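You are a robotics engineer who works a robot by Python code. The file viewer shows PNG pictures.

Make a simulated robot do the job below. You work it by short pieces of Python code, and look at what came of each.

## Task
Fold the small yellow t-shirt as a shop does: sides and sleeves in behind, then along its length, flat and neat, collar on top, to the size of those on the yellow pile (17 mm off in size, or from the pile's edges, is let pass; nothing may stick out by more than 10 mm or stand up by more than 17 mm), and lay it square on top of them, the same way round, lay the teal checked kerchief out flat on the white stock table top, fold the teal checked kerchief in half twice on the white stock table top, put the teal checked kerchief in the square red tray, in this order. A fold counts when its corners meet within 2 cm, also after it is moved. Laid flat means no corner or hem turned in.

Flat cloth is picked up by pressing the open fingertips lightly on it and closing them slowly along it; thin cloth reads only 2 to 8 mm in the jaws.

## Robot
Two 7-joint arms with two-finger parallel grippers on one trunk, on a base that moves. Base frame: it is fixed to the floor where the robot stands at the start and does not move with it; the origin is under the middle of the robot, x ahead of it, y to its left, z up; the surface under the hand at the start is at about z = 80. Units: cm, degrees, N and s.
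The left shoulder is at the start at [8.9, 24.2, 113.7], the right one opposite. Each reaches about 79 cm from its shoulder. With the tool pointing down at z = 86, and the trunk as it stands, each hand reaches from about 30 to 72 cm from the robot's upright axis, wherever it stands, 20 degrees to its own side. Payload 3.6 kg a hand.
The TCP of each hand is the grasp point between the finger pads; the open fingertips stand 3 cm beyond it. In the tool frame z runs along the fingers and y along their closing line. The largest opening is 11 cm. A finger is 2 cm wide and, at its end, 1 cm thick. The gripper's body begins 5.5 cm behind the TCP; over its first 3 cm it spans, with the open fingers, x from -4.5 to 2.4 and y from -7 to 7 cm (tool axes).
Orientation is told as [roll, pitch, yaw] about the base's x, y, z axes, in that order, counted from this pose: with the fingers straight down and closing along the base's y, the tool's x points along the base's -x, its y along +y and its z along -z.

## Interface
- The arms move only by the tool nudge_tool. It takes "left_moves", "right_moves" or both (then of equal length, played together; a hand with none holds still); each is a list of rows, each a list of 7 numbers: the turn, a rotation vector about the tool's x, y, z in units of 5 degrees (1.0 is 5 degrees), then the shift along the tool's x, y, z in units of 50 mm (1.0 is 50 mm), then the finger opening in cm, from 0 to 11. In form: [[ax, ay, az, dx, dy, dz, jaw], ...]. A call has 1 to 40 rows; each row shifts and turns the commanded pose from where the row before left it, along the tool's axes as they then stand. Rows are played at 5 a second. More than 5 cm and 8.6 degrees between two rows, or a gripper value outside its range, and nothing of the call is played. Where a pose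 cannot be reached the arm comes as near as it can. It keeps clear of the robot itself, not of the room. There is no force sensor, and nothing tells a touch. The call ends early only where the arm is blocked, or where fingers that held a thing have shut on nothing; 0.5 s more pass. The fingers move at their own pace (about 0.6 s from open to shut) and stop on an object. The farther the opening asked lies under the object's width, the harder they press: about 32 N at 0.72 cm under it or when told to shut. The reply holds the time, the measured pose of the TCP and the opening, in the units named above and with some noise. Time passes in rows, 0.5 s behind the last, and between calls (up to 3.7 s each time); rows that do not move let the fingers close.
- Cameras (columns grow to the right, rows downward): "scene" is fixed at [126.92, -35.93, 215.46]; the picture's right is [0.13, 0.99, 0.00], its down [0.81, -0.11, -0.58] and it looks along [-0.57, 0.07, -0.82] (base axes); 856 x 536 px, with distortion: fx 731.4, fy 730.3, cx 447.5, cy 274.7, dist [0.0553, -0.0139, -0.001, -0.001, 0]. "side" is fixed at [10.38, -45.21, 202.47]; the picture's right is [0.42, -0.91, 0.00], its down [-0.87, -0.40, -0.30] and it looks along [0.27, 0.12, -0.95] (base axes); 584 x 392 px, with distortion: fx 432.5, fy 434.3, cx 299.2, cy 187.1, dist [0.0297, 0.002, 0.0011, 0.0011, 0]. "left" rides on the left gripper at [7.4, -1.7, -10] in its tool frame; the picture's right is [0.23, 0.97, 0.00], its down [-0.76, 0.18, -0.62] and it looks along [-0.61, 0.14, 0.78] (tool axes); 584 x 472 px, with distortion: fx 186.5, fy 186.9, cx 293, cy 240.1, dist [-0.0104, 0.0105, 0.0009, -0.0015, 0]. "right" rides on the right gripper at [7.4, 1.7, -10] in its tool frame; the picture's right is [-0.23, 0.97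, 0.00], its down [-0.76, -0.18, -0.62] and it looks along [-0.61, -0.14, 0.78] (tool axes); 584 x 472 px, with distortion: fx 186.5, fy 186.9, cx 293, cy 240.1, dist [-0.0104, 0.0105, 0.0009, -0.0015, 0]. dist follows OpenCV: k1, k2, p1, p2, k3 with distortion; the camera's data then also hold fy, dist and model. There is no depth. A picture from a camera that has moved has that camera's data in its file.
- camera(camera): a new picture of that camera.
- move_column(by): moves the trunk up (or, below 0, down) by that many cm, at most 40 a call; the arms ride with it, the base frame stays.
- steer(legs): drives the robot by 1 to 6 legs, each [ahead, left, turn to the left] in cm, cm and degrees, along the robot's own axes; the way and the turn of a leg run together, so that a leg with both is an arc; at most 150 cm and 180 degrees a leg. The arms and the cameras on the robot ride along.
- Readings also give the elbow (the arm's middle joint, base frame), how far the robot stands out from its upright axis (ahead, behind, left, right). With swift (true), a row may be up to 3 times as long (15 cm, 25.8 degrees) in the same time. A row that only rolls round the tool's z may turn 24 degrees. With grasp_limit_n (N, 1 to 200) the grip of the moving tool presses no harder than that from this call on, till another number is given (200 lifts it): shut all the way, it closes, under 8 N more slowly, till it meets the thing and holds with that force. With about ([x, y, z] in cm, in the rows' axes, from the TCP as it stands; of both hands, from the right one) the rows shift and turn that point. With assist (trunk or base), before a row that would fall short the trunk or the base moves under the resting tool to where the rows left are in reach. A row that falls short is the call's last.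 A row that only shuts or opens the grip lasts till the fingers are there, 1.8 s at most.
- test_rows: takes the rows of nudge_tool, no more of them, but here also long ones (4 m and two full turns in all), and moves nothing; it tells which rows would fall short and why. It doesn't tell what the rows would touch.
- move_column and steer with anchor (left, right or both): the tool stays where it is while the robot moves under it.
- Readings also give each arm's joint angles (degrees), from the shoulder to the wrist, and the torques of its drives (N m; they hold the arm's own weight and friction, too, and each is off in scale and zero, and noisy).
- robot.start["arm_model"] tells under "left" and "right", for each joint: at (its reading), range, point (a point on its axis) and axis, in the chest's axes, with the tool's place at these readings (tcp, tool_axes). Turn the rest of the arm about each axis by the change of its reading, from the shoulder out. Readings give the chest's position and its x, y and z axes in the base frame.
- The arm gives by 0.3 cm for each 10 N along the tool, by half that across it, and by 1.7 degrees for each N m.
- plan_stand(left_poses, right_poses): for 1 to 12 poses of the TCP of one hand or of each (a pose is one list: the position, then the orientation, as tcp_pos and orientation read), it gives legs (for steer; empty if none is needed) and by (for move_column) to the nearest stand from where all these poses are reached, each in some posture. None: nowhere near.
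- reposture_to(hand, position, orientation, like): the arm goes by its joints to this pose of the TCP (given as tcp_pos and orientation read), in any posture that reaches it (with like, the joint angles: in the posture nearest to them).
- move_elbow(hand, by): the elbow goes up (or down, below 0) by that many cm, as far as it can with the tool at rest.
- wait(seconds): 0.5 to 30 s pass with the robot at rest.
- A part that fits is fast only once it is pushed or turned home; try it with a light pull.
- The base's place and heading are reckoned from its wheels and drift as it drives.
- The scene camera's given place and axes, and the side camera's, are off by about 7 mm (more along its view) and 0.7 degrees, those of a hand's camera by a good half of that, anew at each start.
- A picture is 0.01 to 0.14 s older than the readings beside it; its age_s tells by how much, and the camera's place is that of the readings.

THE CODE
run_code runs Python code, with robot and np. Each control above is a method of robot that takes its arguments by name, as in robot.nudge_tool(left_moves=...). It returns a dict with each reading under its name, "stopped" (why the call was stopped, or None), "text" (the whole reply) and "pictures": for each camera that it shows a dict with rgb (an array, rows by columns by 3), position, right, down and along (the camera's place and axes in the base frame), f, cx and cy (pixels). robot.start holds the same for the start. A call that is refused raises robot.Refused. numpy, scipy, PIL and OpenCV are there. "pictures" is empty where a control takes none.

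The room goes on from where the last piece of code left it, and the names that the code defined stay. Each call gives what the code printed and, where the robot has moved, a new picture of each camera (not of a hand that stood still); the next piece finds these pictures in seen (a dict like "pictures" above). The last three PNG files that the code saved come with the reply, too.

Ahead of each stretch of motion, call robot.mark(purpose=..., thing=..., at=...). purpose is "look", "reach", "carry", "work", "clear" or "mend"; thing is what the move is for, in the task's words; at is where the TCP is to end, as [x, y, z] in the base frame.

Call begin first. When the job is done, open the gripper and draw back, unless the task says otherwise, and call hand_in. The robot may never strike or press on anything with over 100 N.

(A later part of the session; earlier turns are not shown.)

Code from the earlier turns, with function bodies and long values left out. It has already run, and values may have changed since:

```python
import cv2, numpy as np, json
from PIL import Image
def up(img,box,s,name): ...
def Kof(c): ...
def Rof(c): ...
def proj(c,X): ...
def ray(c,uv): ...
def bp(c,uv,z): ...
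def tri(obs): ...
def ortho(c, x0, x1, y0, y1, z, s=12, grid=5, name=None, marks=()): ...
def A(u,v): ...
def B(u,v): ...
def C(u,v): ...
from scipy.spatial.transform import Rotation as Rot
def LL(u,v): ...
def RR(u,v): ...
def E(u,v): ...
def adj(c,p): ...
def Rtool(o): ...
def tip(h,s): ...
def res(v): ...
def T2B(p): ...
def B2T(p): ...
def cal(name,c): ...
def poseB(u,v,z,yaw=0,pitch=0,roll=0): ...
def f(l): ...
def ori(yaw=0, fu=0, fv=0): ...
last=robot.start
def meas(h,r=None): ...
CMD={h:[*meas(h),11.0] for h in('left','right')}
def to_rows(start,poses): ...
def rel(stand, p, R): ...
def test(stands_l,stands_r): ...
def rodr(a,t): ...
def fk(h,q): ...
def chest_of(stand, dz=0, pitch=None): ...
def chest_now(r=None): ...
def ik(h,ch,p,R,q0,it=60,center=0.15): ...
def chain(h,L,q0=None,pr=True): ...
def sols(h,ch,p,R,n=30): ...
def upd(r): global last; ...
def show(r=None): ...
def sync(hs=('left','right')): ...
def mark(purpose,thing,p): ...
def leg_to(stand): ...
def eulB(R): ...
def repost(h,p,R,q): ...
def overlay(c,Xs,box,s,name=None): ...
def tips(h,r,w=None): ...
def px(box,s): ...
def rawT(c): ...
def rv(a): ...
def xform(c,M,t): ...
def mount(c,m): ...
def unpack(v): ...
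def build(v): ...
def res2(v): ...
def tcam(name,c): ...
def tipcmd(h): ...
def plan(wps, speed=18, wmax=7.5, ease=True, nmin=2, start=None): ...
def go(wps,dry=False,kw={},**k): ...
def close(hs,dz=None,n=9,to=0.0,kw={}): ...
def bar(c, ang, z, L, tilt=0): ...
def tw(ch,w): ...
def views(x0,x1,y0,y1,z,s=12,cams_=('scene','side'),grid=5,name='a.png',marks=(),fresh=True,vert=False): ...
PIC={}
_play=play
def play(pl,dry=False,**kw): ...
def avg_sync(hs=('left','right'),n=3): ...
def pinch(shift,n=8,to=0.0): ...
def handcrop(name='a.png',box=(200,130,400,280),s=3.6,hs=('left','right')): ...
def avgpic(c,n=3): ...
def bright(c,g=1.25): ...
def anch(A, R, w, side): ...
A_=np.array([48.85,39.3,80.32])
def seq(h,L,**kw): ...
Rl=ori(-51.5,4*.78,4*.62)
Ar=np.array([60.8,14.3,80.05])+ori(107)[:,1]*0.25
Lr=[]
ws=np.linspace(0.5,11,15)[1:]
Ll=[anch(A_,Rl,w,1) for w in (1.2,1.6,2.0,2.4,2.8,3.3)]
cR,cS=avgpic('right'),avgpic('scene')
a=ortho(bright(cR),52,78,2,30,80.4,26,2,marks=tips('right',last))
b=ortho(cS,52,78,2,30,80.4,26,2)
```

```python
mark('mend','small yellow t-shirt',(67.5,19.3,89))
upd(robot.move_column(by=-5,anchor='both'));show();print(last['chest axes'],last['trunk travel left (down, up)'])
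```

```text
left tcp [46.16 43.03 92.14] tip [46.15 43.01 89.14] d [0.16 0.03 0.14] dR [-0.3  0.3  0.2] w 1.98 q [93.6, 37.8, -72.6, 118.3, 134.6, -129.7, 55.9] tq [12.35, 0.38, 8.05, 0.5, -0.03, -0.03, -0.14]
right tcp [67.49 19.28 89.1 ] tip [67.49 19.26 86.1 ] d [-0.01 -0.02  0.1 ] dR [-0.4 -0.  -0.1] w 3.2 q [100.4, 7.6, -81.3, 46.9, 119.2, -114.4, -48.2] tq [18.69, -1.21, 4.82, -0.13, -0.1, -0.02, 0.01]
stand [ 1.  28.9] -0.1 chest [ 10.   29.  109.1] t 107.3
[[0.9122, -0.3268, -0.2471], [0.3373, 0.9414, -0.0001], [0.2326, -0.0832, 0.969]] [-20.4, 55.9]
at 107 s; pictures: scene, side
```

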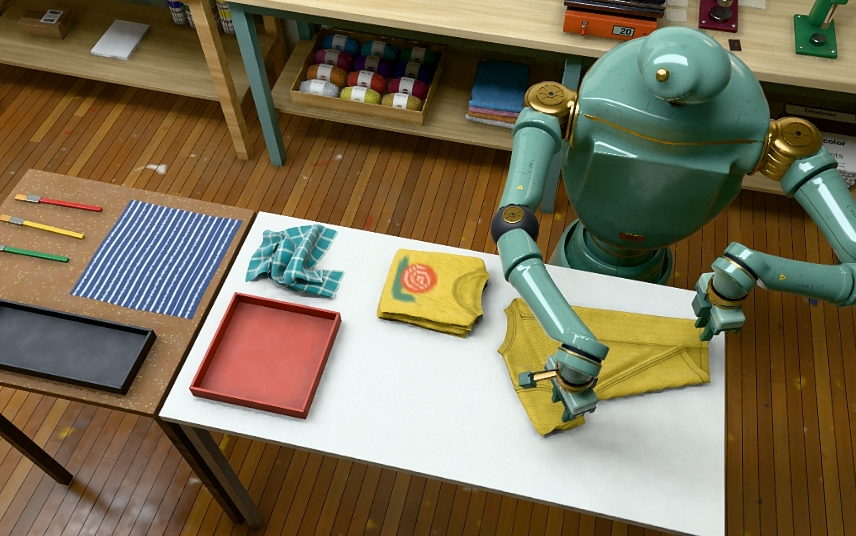

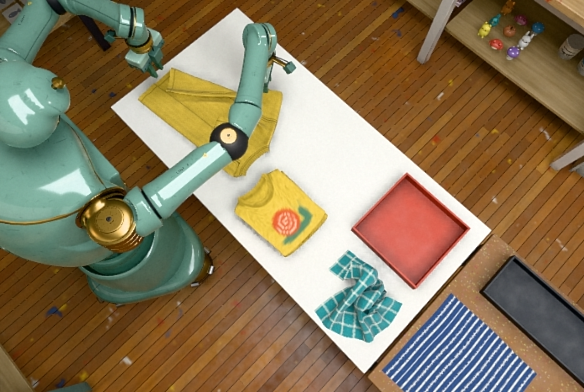

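```python
Rr=ori(118,-6*np.cos(np.radians(28)),-6*np.sin(np.radians(28)));Ar=np.array([67.2,18.4,80.1])
print(Rr[:,1])
mark('reach','small yellow t-shirt',(68.7,19.1,83))
go({'right':[anch(Ar+[0,0,1.5],Rr,3.3,1),anch(Ar+[0,0,0.1],Rr,3.3,1)]},speed=7);show();handcrop('b.png',hs=('right',),s=5)
seq('right',[anch(Ar,Rr,w,1) for w in(2.9,2.5,2.1,1.7,1.3,0.9)]+[anch(Ar,Rr,0.5,1)[:2]+(0,)]);show();handcrop('a.png',hs=('right',),s=5)
```

```text
[-0.87811071 -0.46689975  0.10452846]
clock: 108.8
left_tcp_pos: [58.04, 24.84, 92.06]
left_orientation: [-0.4, -0.2, -89.6]
left_grip_width: 1.98
left_joint angles: [93.1, 37.7, -72.6, 118.1, 134.3, -129.6, 55.6]
left_joint torques: [12.4, 1.25, 7.45, 0.27, 0.05, -0.04, -0.12]
left_elbow: [59.3, 53.11, 104.6]
right_tcp_pos: [71.13, -5.2, 85.23]
right_orientation: [4.8, 0.2, 99.4]
right_grip_width: 3.2
right_joint angles: [99.4, -11.0, -84.8, 7.4, 118.2, -110.6, -64.8]
right_joint torques: [19.1, -1.0, 0.57, 0.17, -0.1, -0.11, 0.09]
right_elbow: [44.0, -1.29, 106.51]
right hand out of reach, approached as far as the arm can: row 5 (row 5: the arm is stretched; short by 0.9 cm and 2.0 degrees)
right joints allow a turn about the tool's z of: [230.0, -110.0]
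trunk travel left (down, up): [-20.4, 55.9]
robot x, y, heading: [10.73, 26.89, -19.9]
stands out: [75.0, 33.0, 48.0, 30.0]
chest position: [19.21, 23.88, 109.22]
chest axes: [[0.9126, -0.327, -0.2456], [0.3373, 0.9414, -0.0001], [0.2312, -0.0827, 0.9694]]
left tcp [46.19 43.03 92.06] tip [46.18 43.01 89.06] d [0.19 0.03 0.06] dR [-0.3  0.3  0.2] w 1.98 q [93.1, 37.7, -72.6, 118.1, 134.3, -129.6, 55.6] tq [12.4, 1.25, 7.45, 0.27, 0.05, -0.04, -0.12]
right tcp [68.69 19.2  85.23] tip [68.47 19.07 82.24] d [0. 0. 0.] dR [0. 0. 0.] w 3.2 q [99.4, -11.0, -84.8, 7.4, 118.2, -110.6, -64.8] tq [19.1, -1.0, 0.57, 0.17, -0.1, -0.11, 0.09]
stand [ 1.  28.9] -0.1 chest [ 10.   29.  109.2] t 108.8
clock: 109.5
left_tcp_pos: [58.05, 24.84, 92.08]
left_orientation: [-0.4, -0.2, -89.6]
left_grip_width: 1.98
left_joint angles: [93.2, 37.7, -72.5, 118.1, 134.3, -129.6, 55.6]
left_joint torques: [12.82, 2.02, 7.92, 0.63, 0.04, -0.01, -0.06]
left_elbow: [59.3, 53.11, 104.6]
right_tcp_pos: [71.0, -5.23, 84.65]
right_orientation: [4.9, 0.1, 98.9]
right_grip_width: 2.9
right_joint angles: [98.9, -12.2, -84.9, 4.9, 117.6, -109.7, -66.1]
right_joint torques: [19.32, -0.64, 0.52, 0.23, -0.04, -0.14, 0.06]
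right_elbow: [44.01, -0.71, 106.31]
right hand out of reach, approached as far as the arm can: row 1 (row 1: the arm is stretched; short by 1.7 cm and 1.0 degrees)
right joints allow a turn about the tool's z of: [230.0, -110.0]
trunk travel left (down, up): [-20.4, 55.9]
robot x, y, heading: [10.73, 26.89, -19.9]
stands out: [75.0, 33.0, 48.0, 30.0]
chest position: [19.22, 23.87, 109.21]
chest axes: [[0.9125, -0.327, -0.2457], [0.3373, 0.9414, -0.0001], [0.2314, -0.0828, 0.9693]]
left tcp [46.2  43.04 92.08] tip [46.19 43.02 89.08] d [0.2  0.04 0.08] dR [-0.3  0.3  0.2] w 1.98 q [93.2, 37.7, -72.5, 118.1, 134.3, -129.6, 55.6] tq [12.82, 2.02, 7.92, 0.63, 0.04, -0.01, -0.06]
right tcp [68.57 19.13 84.65] tip [68.35 19.   81.66] d [0. 0. 0.] dR [0. 0. 0.] w 2.9 q [98.9, -12.2, -84.9, 4.9, 117.6, -109.7, -66.1] tq [19.32, -0.64, 0.52, 0.23, -0.04, -0.14, 0.06]
stand [ 1.  28.9] -0.1 chest [ 10.   29.  109.2] t 109.5
at 110 s; pictures: scene, right, side, b.png, a.png
```

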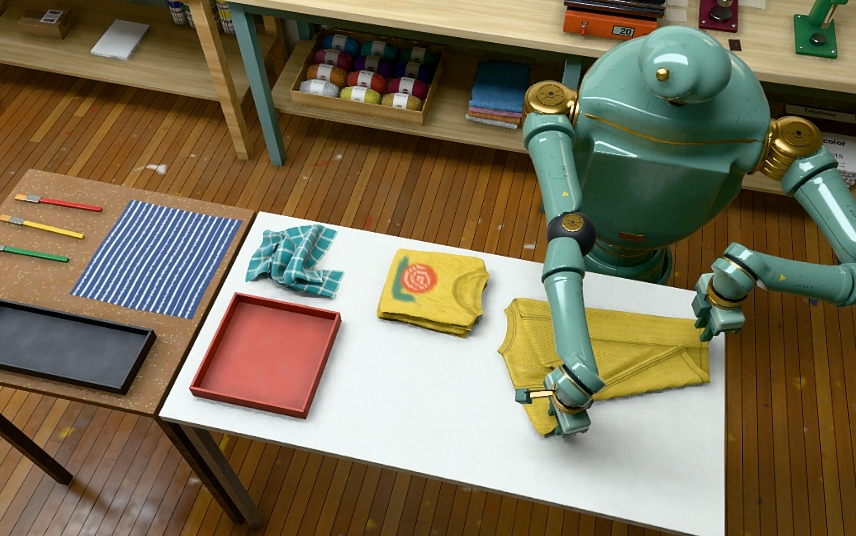

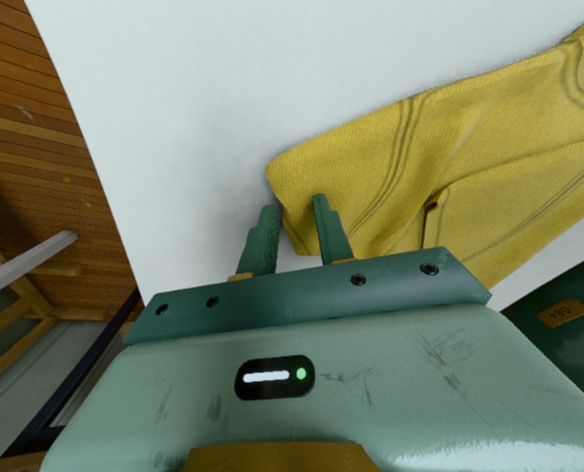

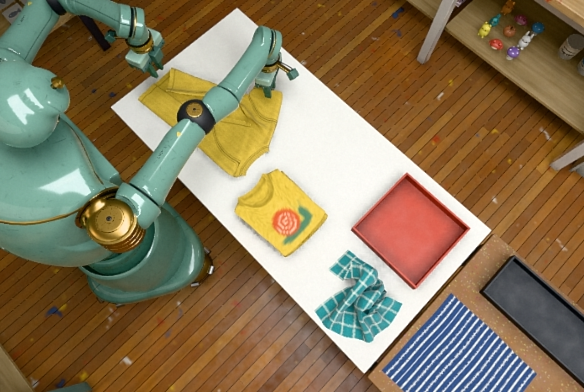

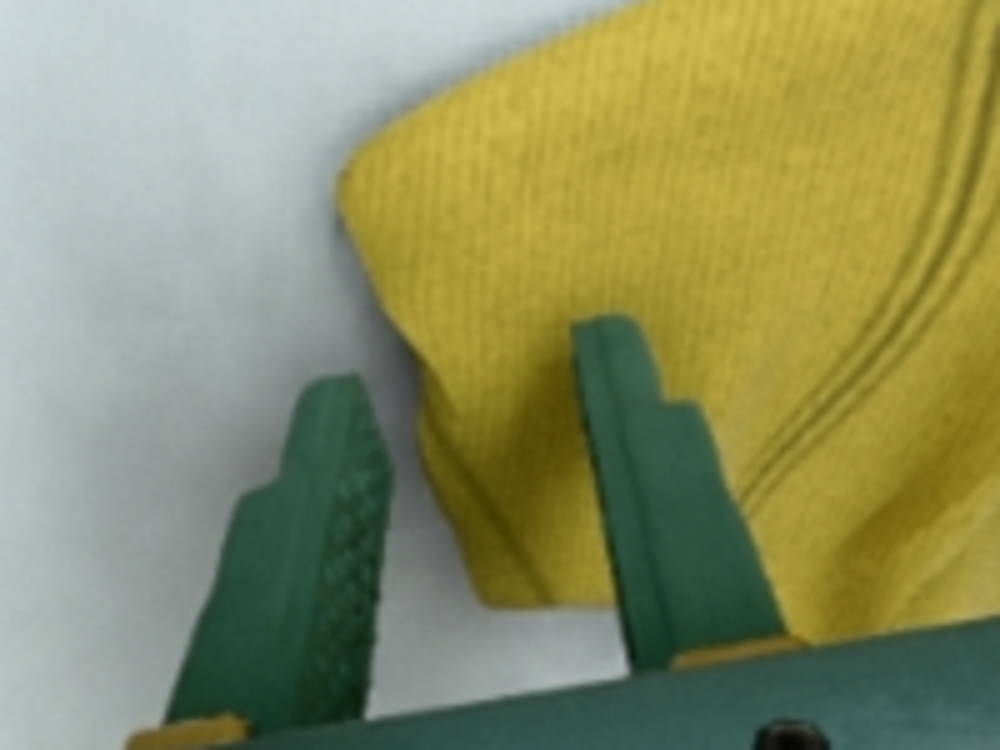

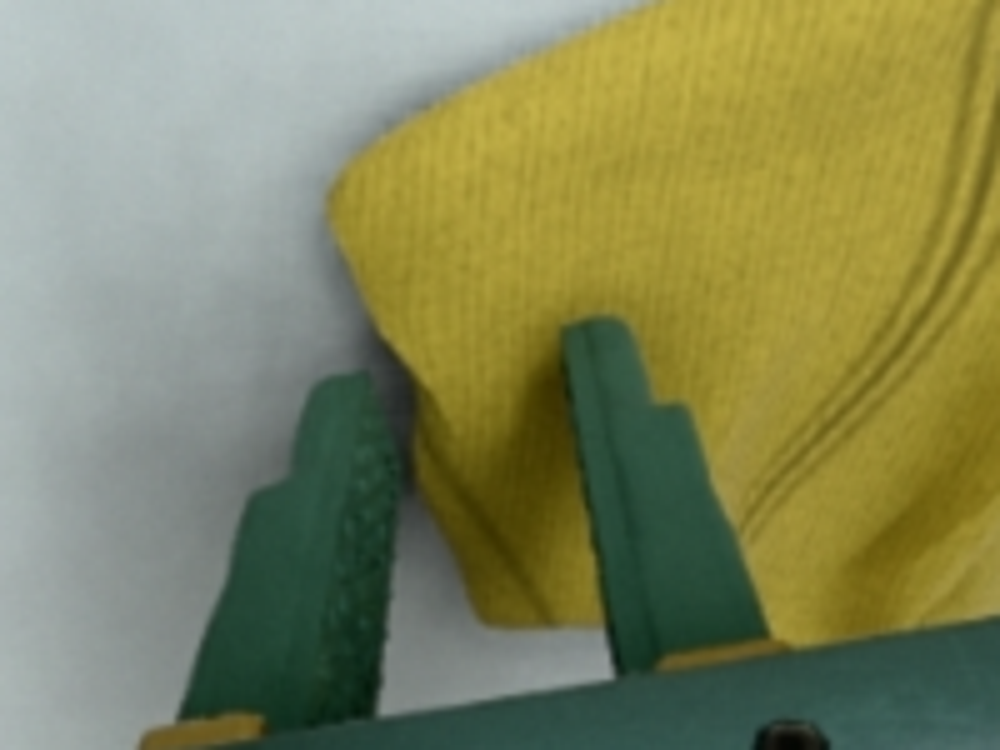

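```python
class Short(Exception): pass
def play(pl,dry=False,**kw):
    N=len(next(iter(pl.values())));k=int(np.ceil(N/40));idx=sorted(set(list(range(k-1,N,k))+[N-1]))[-40:]
    if dry: return _play(pl,True)
    if 'assist' not in kw:
        t=robot.test_rows(**{h+'_moves':to_rows(CMD[h],[L[i] for i in idx]) for h,L in pl.items()})['text']
        if 'every row' not in t: raise Short('not played: '+t)
    r=_play(pl,False,**kw)
    if r['stopped'] or 'short' in r['text']:
        sync(list(pl))
        for h in pl: CMD[h][2]=0.0 if last[h+'_grip_width']<0.9 and CMD[h][2]==0 else last[h+'_grip_width']
        raise Short('ended early')
    return r
X,e=tri([(tcam('scene',seen['scene']),np.array([631,237.])),(tcam('right',seen['right']),np.array([562,314.]))]);print('plate',X.round(1),e)
CMD['right'][2]=2.9
if X[0]<25:
    upd(robot.move_column(by=-3.5,anchor='both'));sync();show()
```

```text
plate [18.  28.8 80.2] [array([1. , 0.6]), array([ 2.5, -0.5])]
left tcp [46.19 43.04 92.14] tip [46.18 43.02 89.14] d [0. 0. 0.] dR [0. 0. 0.] w 1.98 q [94.8, 37.9, -72.7, 118.7, 135.7, -129.8, 56.5] tq [11.67, 1.86, 7.45, 0.09, -0.01, 0.07, -0.1]
right tcp [68.74 19.22 84.65] tip [68.52 19.09 81.66] d [0. 0. 0.] dR [0. 0. 0.] w 2.9 q [100.1, -13.7, -81.2, 2.0, 114.6, -110.6, -67.1] tq [18.34, -0.38, 0.19, 0.76, 0.07, -0.07, 0.12]
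stand [ 1.  28.9] -0.1 chest [ 10.3  29.  108.6] t 110.5
at 110 s; pictures: scene, side
```

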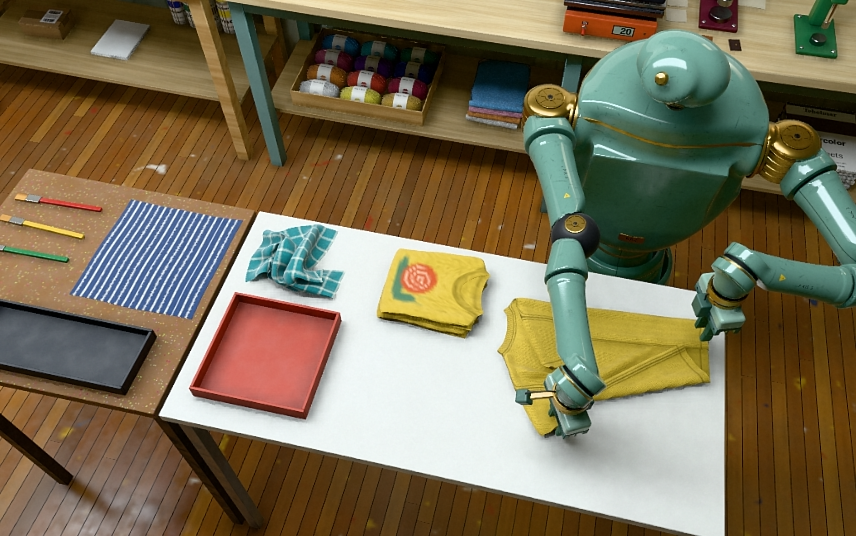

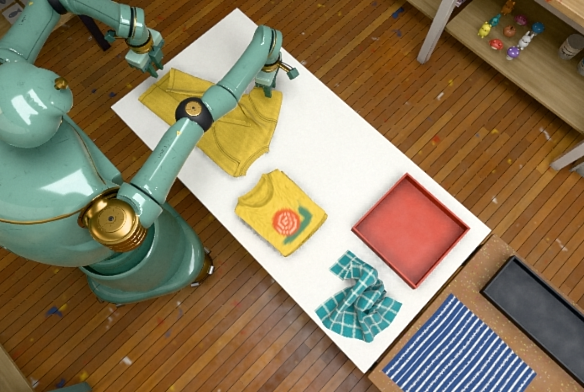

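```python
print(last['text'][-500:])
go({'right':[((66.8,18.4,84),ori(118),3.3)]},speed=7)
upd(robot.move_column(by=-4,anchor='both'));show();print(last['text'][-300:])
```

```text
h: 2.9
right_joint angles: [100.1, -13.7, -81.2, 2.0, 114.6, -110.6, -67.1]
right_joint torques: [18.34, -0.38, 0.19, 0.76, 0.07, -0.07, 0.12]
right_elbow: [44.29, -0.02, 106.22]
right hand out of reach, approached as far as the arm can: row 1
trunk travel left (down, up): [-19.8, 56.5]
robot x, y, heading: [10.73, 26.89, -19.9]
stands out: [75.0, 33.0, 48.0, 31.0]
chest position: [19.48, 23.77, 108.58]
chest axes: [[0.9108, -0.3263, -0.253], [0.3373, 0.9414, -0.0001], [0.2382, -0.0852, 0.9675]]
Traceback (most recent call last):
  File "code50", line 3, in <module>
    go({'right':[((66.8,18.4,84),ori(118),3.3)]},speed=7)
    ~~^^^^^^^^^^^^^^^^^^^^^^^^^^^^^^^^^^^^^^^^^^^^^^^^^^^
  File "code15", line 42, in go
    def go(wps,dry=False,kw={},**k): return play(plan(wps,**k),dry,**kw)
                                            ~~~~^^^^^^^^^^^^^^^^^^^^^^^^
  File "code49", line 8, in play
    if 'every row' not in t: raise Short('not played: '+t)
                             ^^^^^^^^^^^^^^^^^^^^^^^^^^^^^
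Short: not played: right hand would fall short: row 1, 2, 3, 4 (row 1: joint 4 at its end (1 is at the shoulder); short by 0.3 cm and 0.0 degrees; another posture of the arm reaches the last pose; with assist the robot looks for a place from which the rows are in reach)
at 110 s; pictures: scene, side
```

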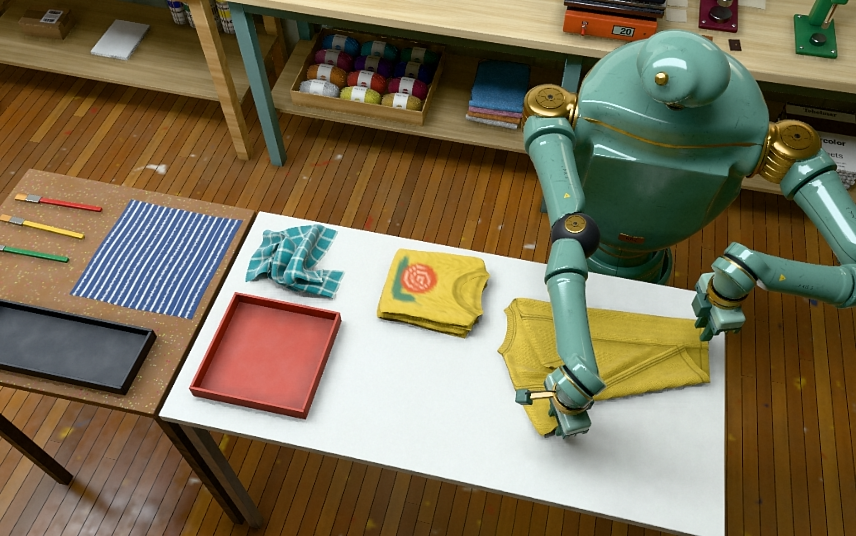

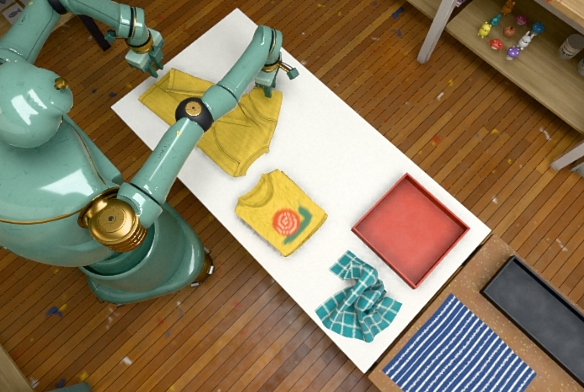

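```python
ch=chest_now();q0=np.array(last['right_joint angles'])
tgt=np.array([67,18.5,89.]);Rt=ori(118)
q1,e,mg,el=ik('right',ch,tgt,Rt,[101,8,-81,48,119,-114,-45],center=0);print(q1.round(0),e)
zs=[]
for a in np.linspace(0,1,11):
    t,Q,_,_=fk('right',q0+a*(q1-q0));zs.append(ch[0]+ch[1]@(t+3*Q[:,2]))
print(np.round(zs,1))
if min(z[2] for z in zs)>=zs[0][2]-0.2:
    repost('right',tgt,Rt,q1)
    upd(robot.move_column(by=-4,anchor='both'));show();print(last['text'][-300:])
```

```text
[ 101.   11.  -82.   52.  121. -115.  -39.] 6.542198515306377e-14
[[68.5 19.1 81.8]
 [68.9 19.3 82.2]
 [69.2 19.3 82.6]
 [69.4 19.4 83.1]
 [69.4 19.4 83.5]
 [69.3 19.3 84. ]
 [69.1 19.2 84.4]
 [68.7 19.1 84.8]
 [68.3 19.  85.2]
 [67.7 18.8 85.6]
 [67.  18.5 86. ]]
left tcp [46.16 43.01 92.12] tip [46.14 42.99 89.12] d [-0.03 -0.03 -0.02] dR [0. 0. 0.] w 1.98 q [105.7, 38.5, -73.1, 121.2, 144.8, -130.9, 61.1] tq [11.87, 0.37, 7.3, -0.66, 0.01, 0.07, -0.13]
right tcp [66.97 18.55 89.01] tip [66.96 18.54 86.01] d [-0.03  0.05  0.01] dR [-0.1  0.  -0. ] w 2.9 q [107.5, 13.9, -80.4, 59.9, 126.8, -121.7, -30.3] tq [17.98, -0.89, 5.74, -0.29, -0.08, -0.04, 0.01]
stand [ 1.  28.9] -0.1 chest [ 12.1  29.  104.4] t 113.7
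4, 0.01]
right_elbow: [42.3, -15.1, 104.19]
trunk travel left (down, up): [-15.8, 60.5]
robot x, y, heading: [10.73, 26.9, -19.9]
stands out: [72.0, 33.0, 48.0, 36.0]
chest position: [21.19, 23.17, 104.41]
chest axes: [[0.8969, -0.3213, -0.3038], [0.3372, 0.9414, -0.0001], [0.2861, -0.1024, 0.9527]]
at 114 s; pictures: scene, right, side
```

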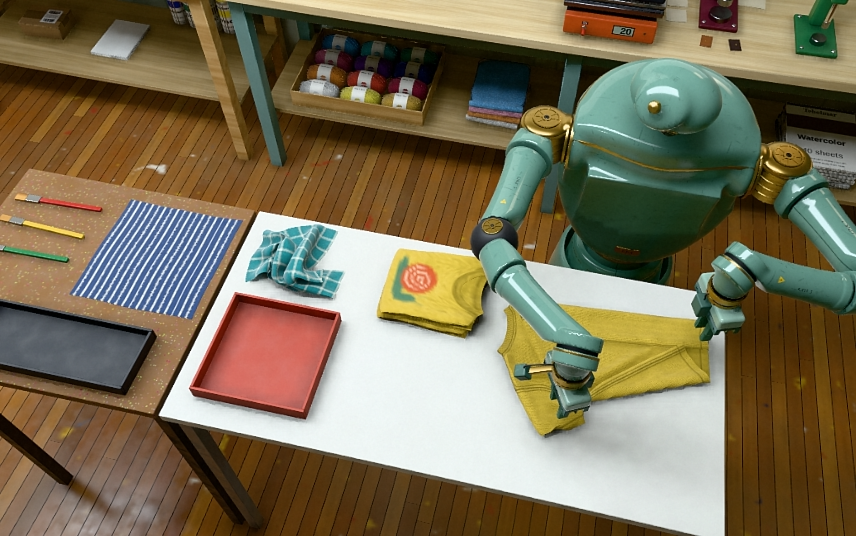

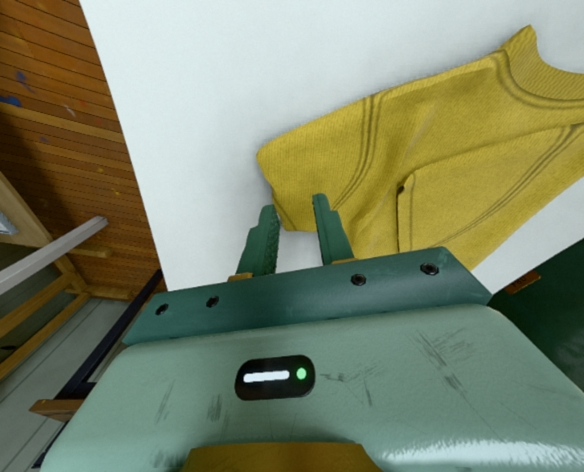

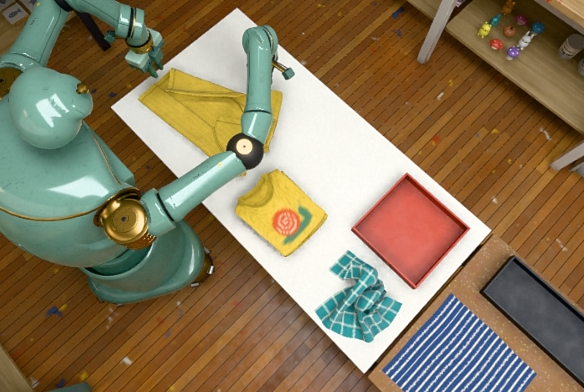

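```python
def chest_of(stand,dz=0):
    pitch=max(0,11.07-.66*dz);Rz=Rot.from_euler('z',stand[2],degrees=True).as_matrix()
    return np.array([stand[0],stand[1],0])+Rz@np.array([max(0,7-.41*dz),0,114.08+dz]),Rz@Rot.from_euler('y',pitch,degrees=True).as_matrix()
mark('reach','small yellow t-shirt',(68.7,19.1,83))
go({'right':[anch(Ar+[0,0,1.5],Rr,3.3,1),anch(Ar+[0,0,0.1],Rr,3.3,1)]},speed=7);show();handcrop('b.png',hs=('right',),s=5)
seq('right',[anch(Ar,Rr,w,1) for w in(2.9,2.5,2.1,1.7,1.3,0.9)]+[anch(Ar,Rr,0.5,1)[:2]+(0,)]);show();handcrop('a.png',hs=('right',),s=5)
```

```text
left tcp [46.14 42.99 92.1 ] tip [46.13 42.98 89.1 ] d [-0.05 -0.05 -0.04] dR [0. 0. 0.] w 1.98 q [105.6, 38.4, -73.1, 121.1, 144.7, -130.8, 61.0] tq [11.81, 1.52, 7.74, -0.9, -0.03, -0.01, -0.15]
right tcp [68.92 19.3  83.23] tip [68.66 19.16 80.24] d [-0.01 -0.02  0.22] dR [ 0.1 -0.3 -0. ] w 3.2 q [102.9, 2.6, -80.3, 37.5, 121.6, -120.7, -42.3] tq [15.54, -0.58, 3.1, 0.49, 0.09, -0.12, 0.04]
stand [ 1.  28.9] -0.1 chest [ 12.1  29.  104.4] t 115.4
left tcp [46.15 43.01 92.09] tip [46.13 42.99 89.09] d [-0.04 -0.04 -0.05] dR [0. 0. 0.] w 1.98 q [105.6, 38.4, -73.1, 121.1, 144.7, -130.8, 61.0] tq [12.43, 0.65, 8.04, 0.12, 0.04, -0.09, -0.05]
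right tcp [67.7  18.74 83.29] tip [67.43 18.61 80.31] d [0.01 0.08 0.23] dR [ 0.3 -0.1  0.2] w 0.36 q [102.3, 7.2, -80.6, 46.6, 123.4, -121.8, -37.3] tq [14.93, -0.38, 3.43, 0.03, 0.2, -0.31, 0.07]
stand [ 1.  28.9] -0.1 chest [ 12.1  29.  104.4] t 117.1
at 117 s; pictures: scene, right, side, b.png, a.png
```

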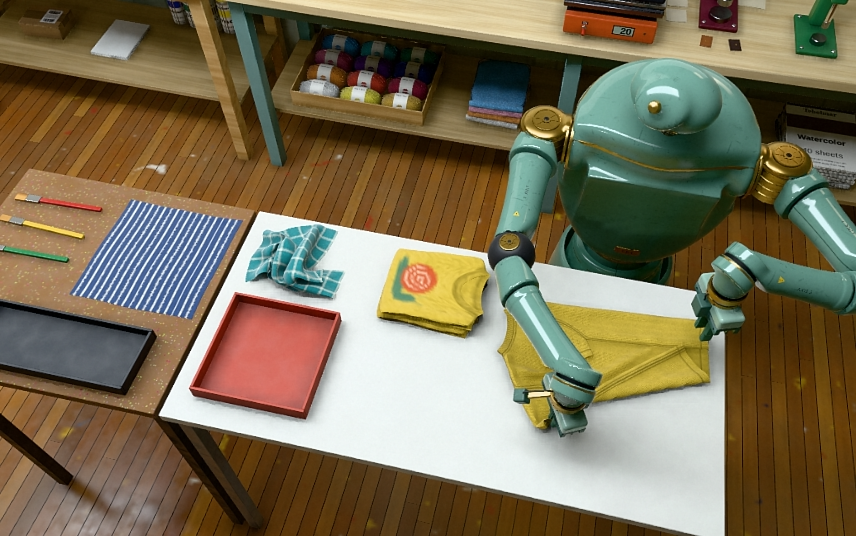

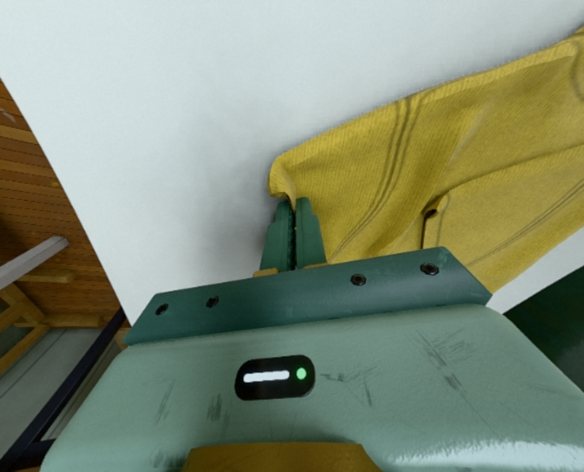

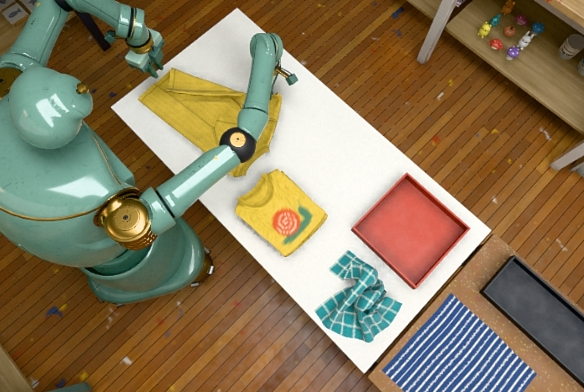

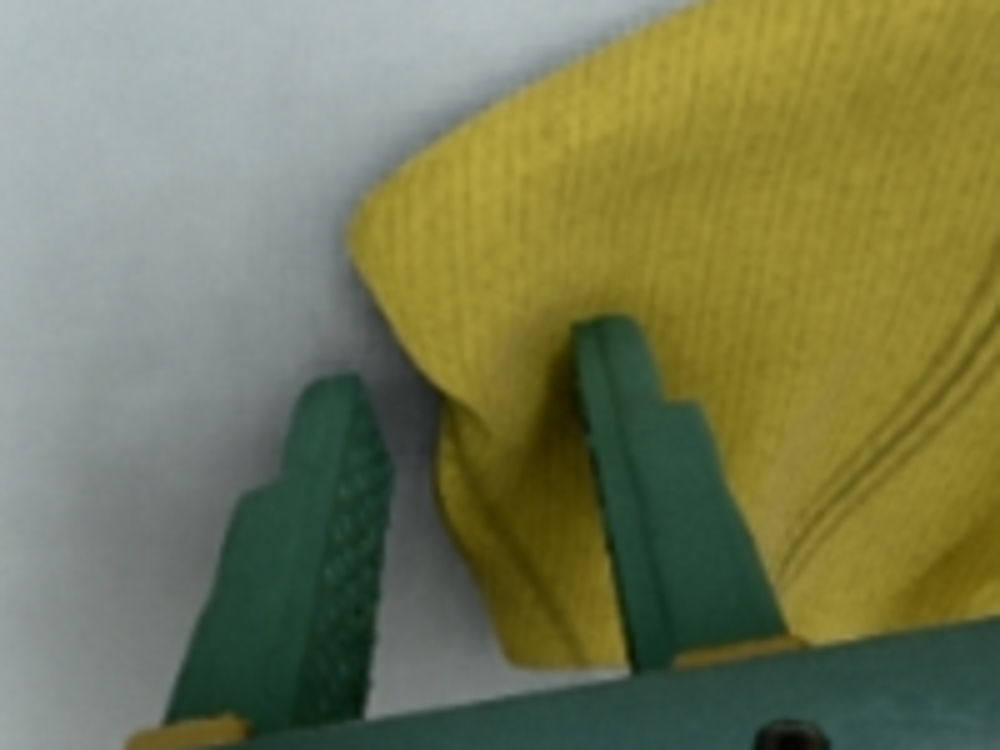

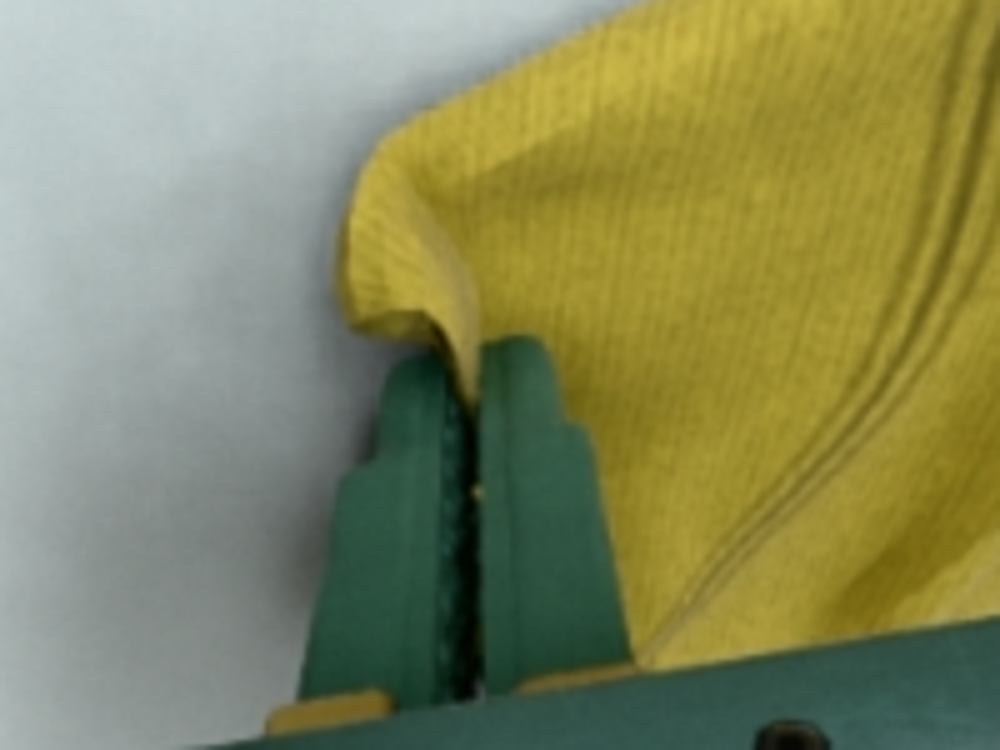

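```python
mark('work','small yellow t-shirt',(46.3,16.8,85.3))
go({'right':[((66.6,18.3,83.3),ori(115,-3)),((63.5,18,87.5),ori(107,3)),((57.3,17.5,89.9),ori(95,12)),((51,17,87.3),ori(82,20)),((47.8,16.6,82.8),ori(73,24,-6))]},speed=9);show()
handcrop('a.png',box=(100,40,500,290),s=1.8)
views(30,66,-4,52,80.8,13,cams_=('scene','side'),name='b.png',grid=2)
up(PIC['scene']['rgb'],(490,270,750,420),5.5,'c.png')
```

```text
left tcp [46.17 42.98 92.09] tip [46.15 42.96 89.09] d [-0.02 -0.06 -0.05] dR [0. 0. 0.] w 1.98 q [105.7, 38.4, -73.1, 121.1, 144.7, -130.8, 61.0] tq [12.19, 1.8, 7.54, -0.82, 0.02, -0.01, -0.07]
right tcp [46.59 16.91 85.49] tip [47.8  16.61 82.77] d [ 0.    0.01 -0.03] dR [-0.   0.   0.3] w 0.33 q [116.7, 32.7, -101.1, 134.8, 105.0, -111.3, 65.8] tq [11.82, -1.05, 5.81, -0.71, -0.38, -0.39, 0.1]
stand [ 1.  28.9] -0.1 chest [ 12.1  29.  104.4] t 121.3
at 121 s; pictures: scene, right, side, a.png, b.png, c.png
```

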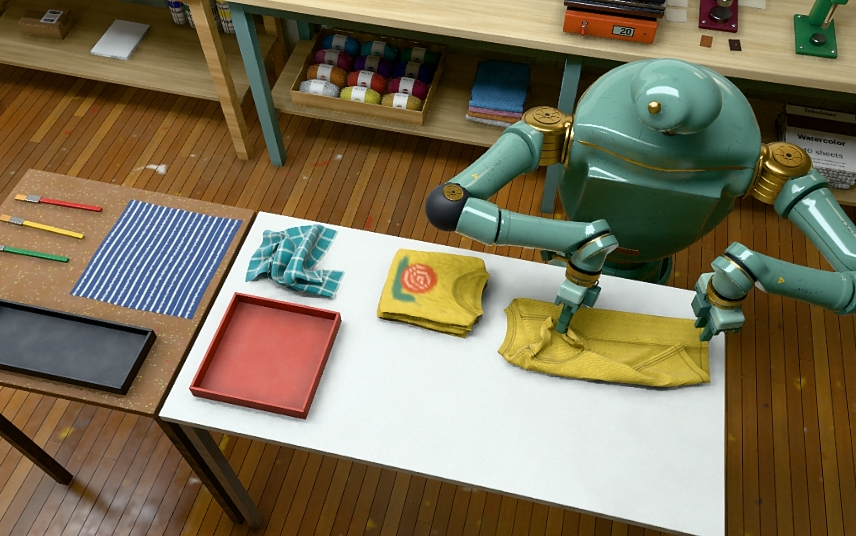

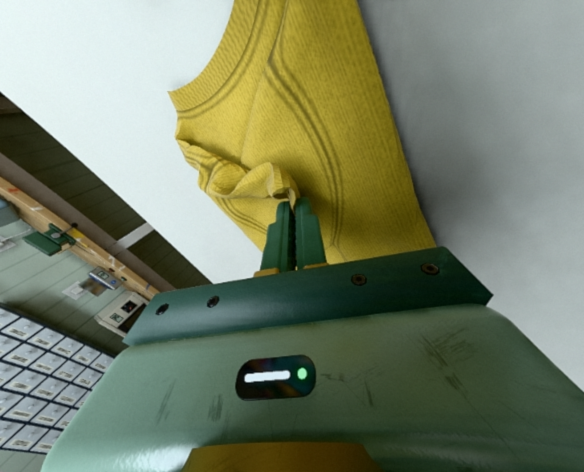

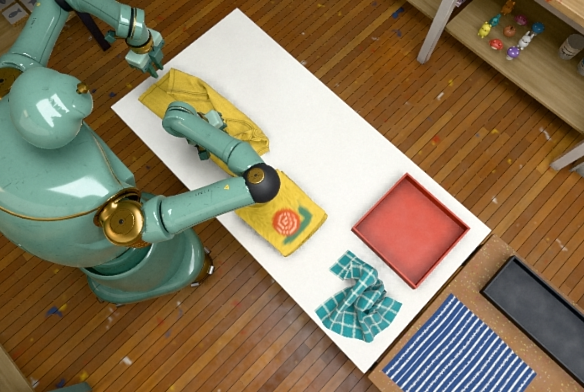

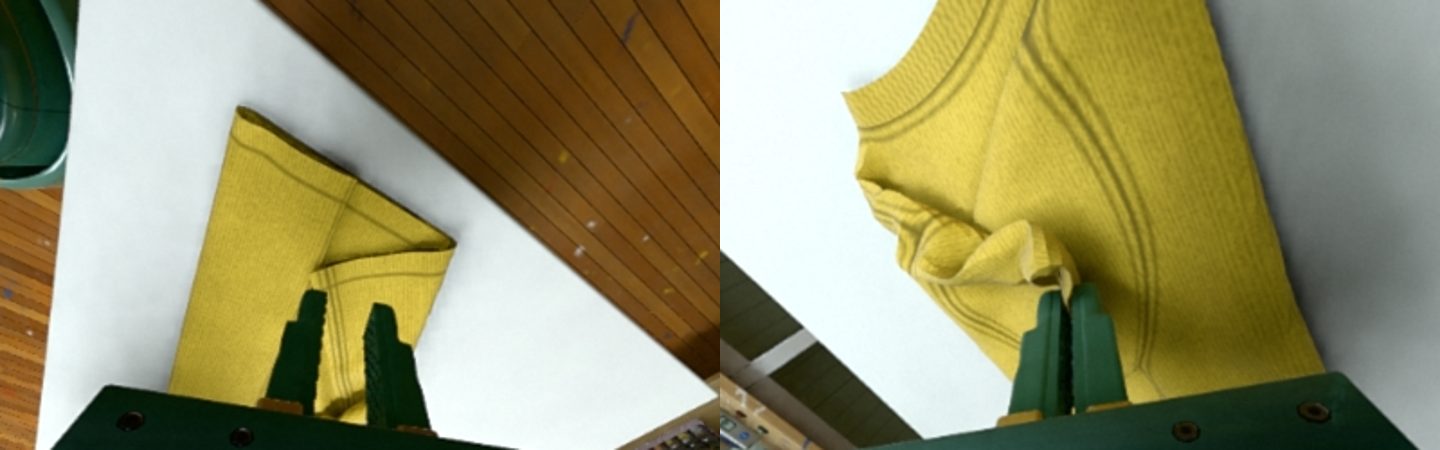

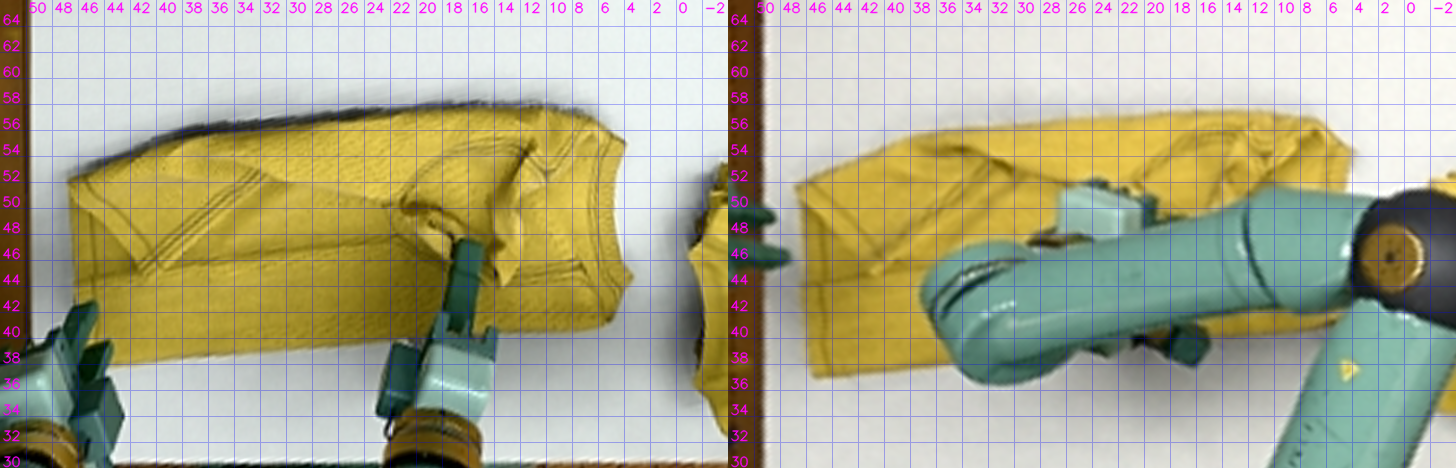

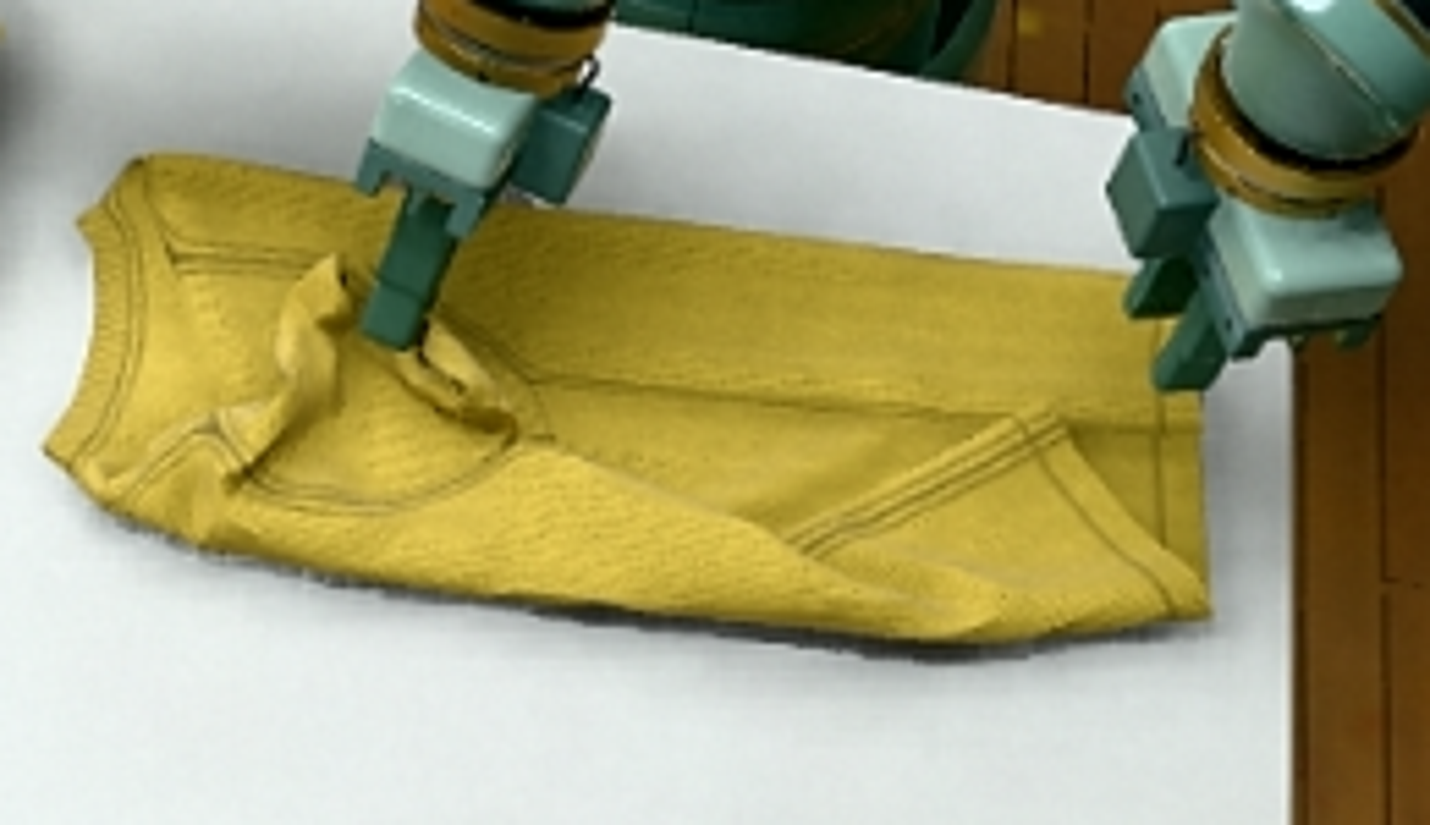

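```python
mark('work','small yellow t-shirt',(47.3,16.6,84))
go({'right':[((47.8,16.6,81.8),ori(73,16,-4)),((47.7,16.6,80.85),ori(73,12,-3))],'left':[((47.2,41.6,84),ori(-54),0.8),((47.5,41.2,80.42),ori(-51.5),0.5)]},speed=8);show()
mark('mend','small yellow t-shirt',(49.8,45.3,83.4))
go({'left':[((49.8,45.3,80.42),ori(-85))]},speed=4);show()
handcrop('a.png',box=(100,40,500,290),s=1.8)
views(30,66,-4,52,80.8,13,cams_=('scene','side'),name='b.png',grid=2)
up(PIC['scene']['rgb'],(490,270,750,420),5.5,'c.png')
```

```text
left tcp [47.52 41.14 83.42] tip [47.53 41.16 80.42] d [ 0.02 -0.06 -0.  ] dR [ 0.3 -0.  -0.1] w 0.49 q [93.8, 35.0, -77.4, 118.3, 125.2, -123.8, 72.8] tq [13.01, 1.04, 7.02, 1.05, 0.01, -0.05, -0.16]
right tcp [47.04 16.81 83.99] tip [47.67 16.66 81.06] d [-0.04  0.05  0.21] dR [ 0.1 -0.2  0.2] w 0.33 q [111.8, 35.6, -97.5, 127.5, 110.9, -105.5, 52.8] tq [10.8, 0.01, 5.36, -0.65, 0.1, 0.0, 0.06]
stand [ 1.  28.9] -0.1 chest [ 12.   29.  104.5] t 123.4
left tcp [49.81 45.3  83.42] tip [49.81 45.3  80.42] d [ 0.01  0.   -0.  ] dR [-0.1 -0.  -0.3] w 0.49 q [87.0, 39.8, -67.9, 116.1, 127.3, -131.5, 34.4] tq [11.31, 2.74, 7.35, 1.17, -0.23, -0.11, -0.1]
right tcp [47.05 16.8  83.98] tip [47.69 16.66 81.05] d [-0.03  0.05  0.2 ] dR [ 0.2 -0.2  0.2] w 0.33 q [112.1, 35.7, -97.4, 127.6, 111.1, -105.6, 52.9] tq [10.99, -0.35, 5.35, -0.62, 0.21, -0.11, 0.06]
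stand [ 1.  28.9] -0.1 chest [ 12.1  29.  104.4] t 125.3
at 125 s; pictures: scene, right, left, side, a.png, b.png, c.png
```

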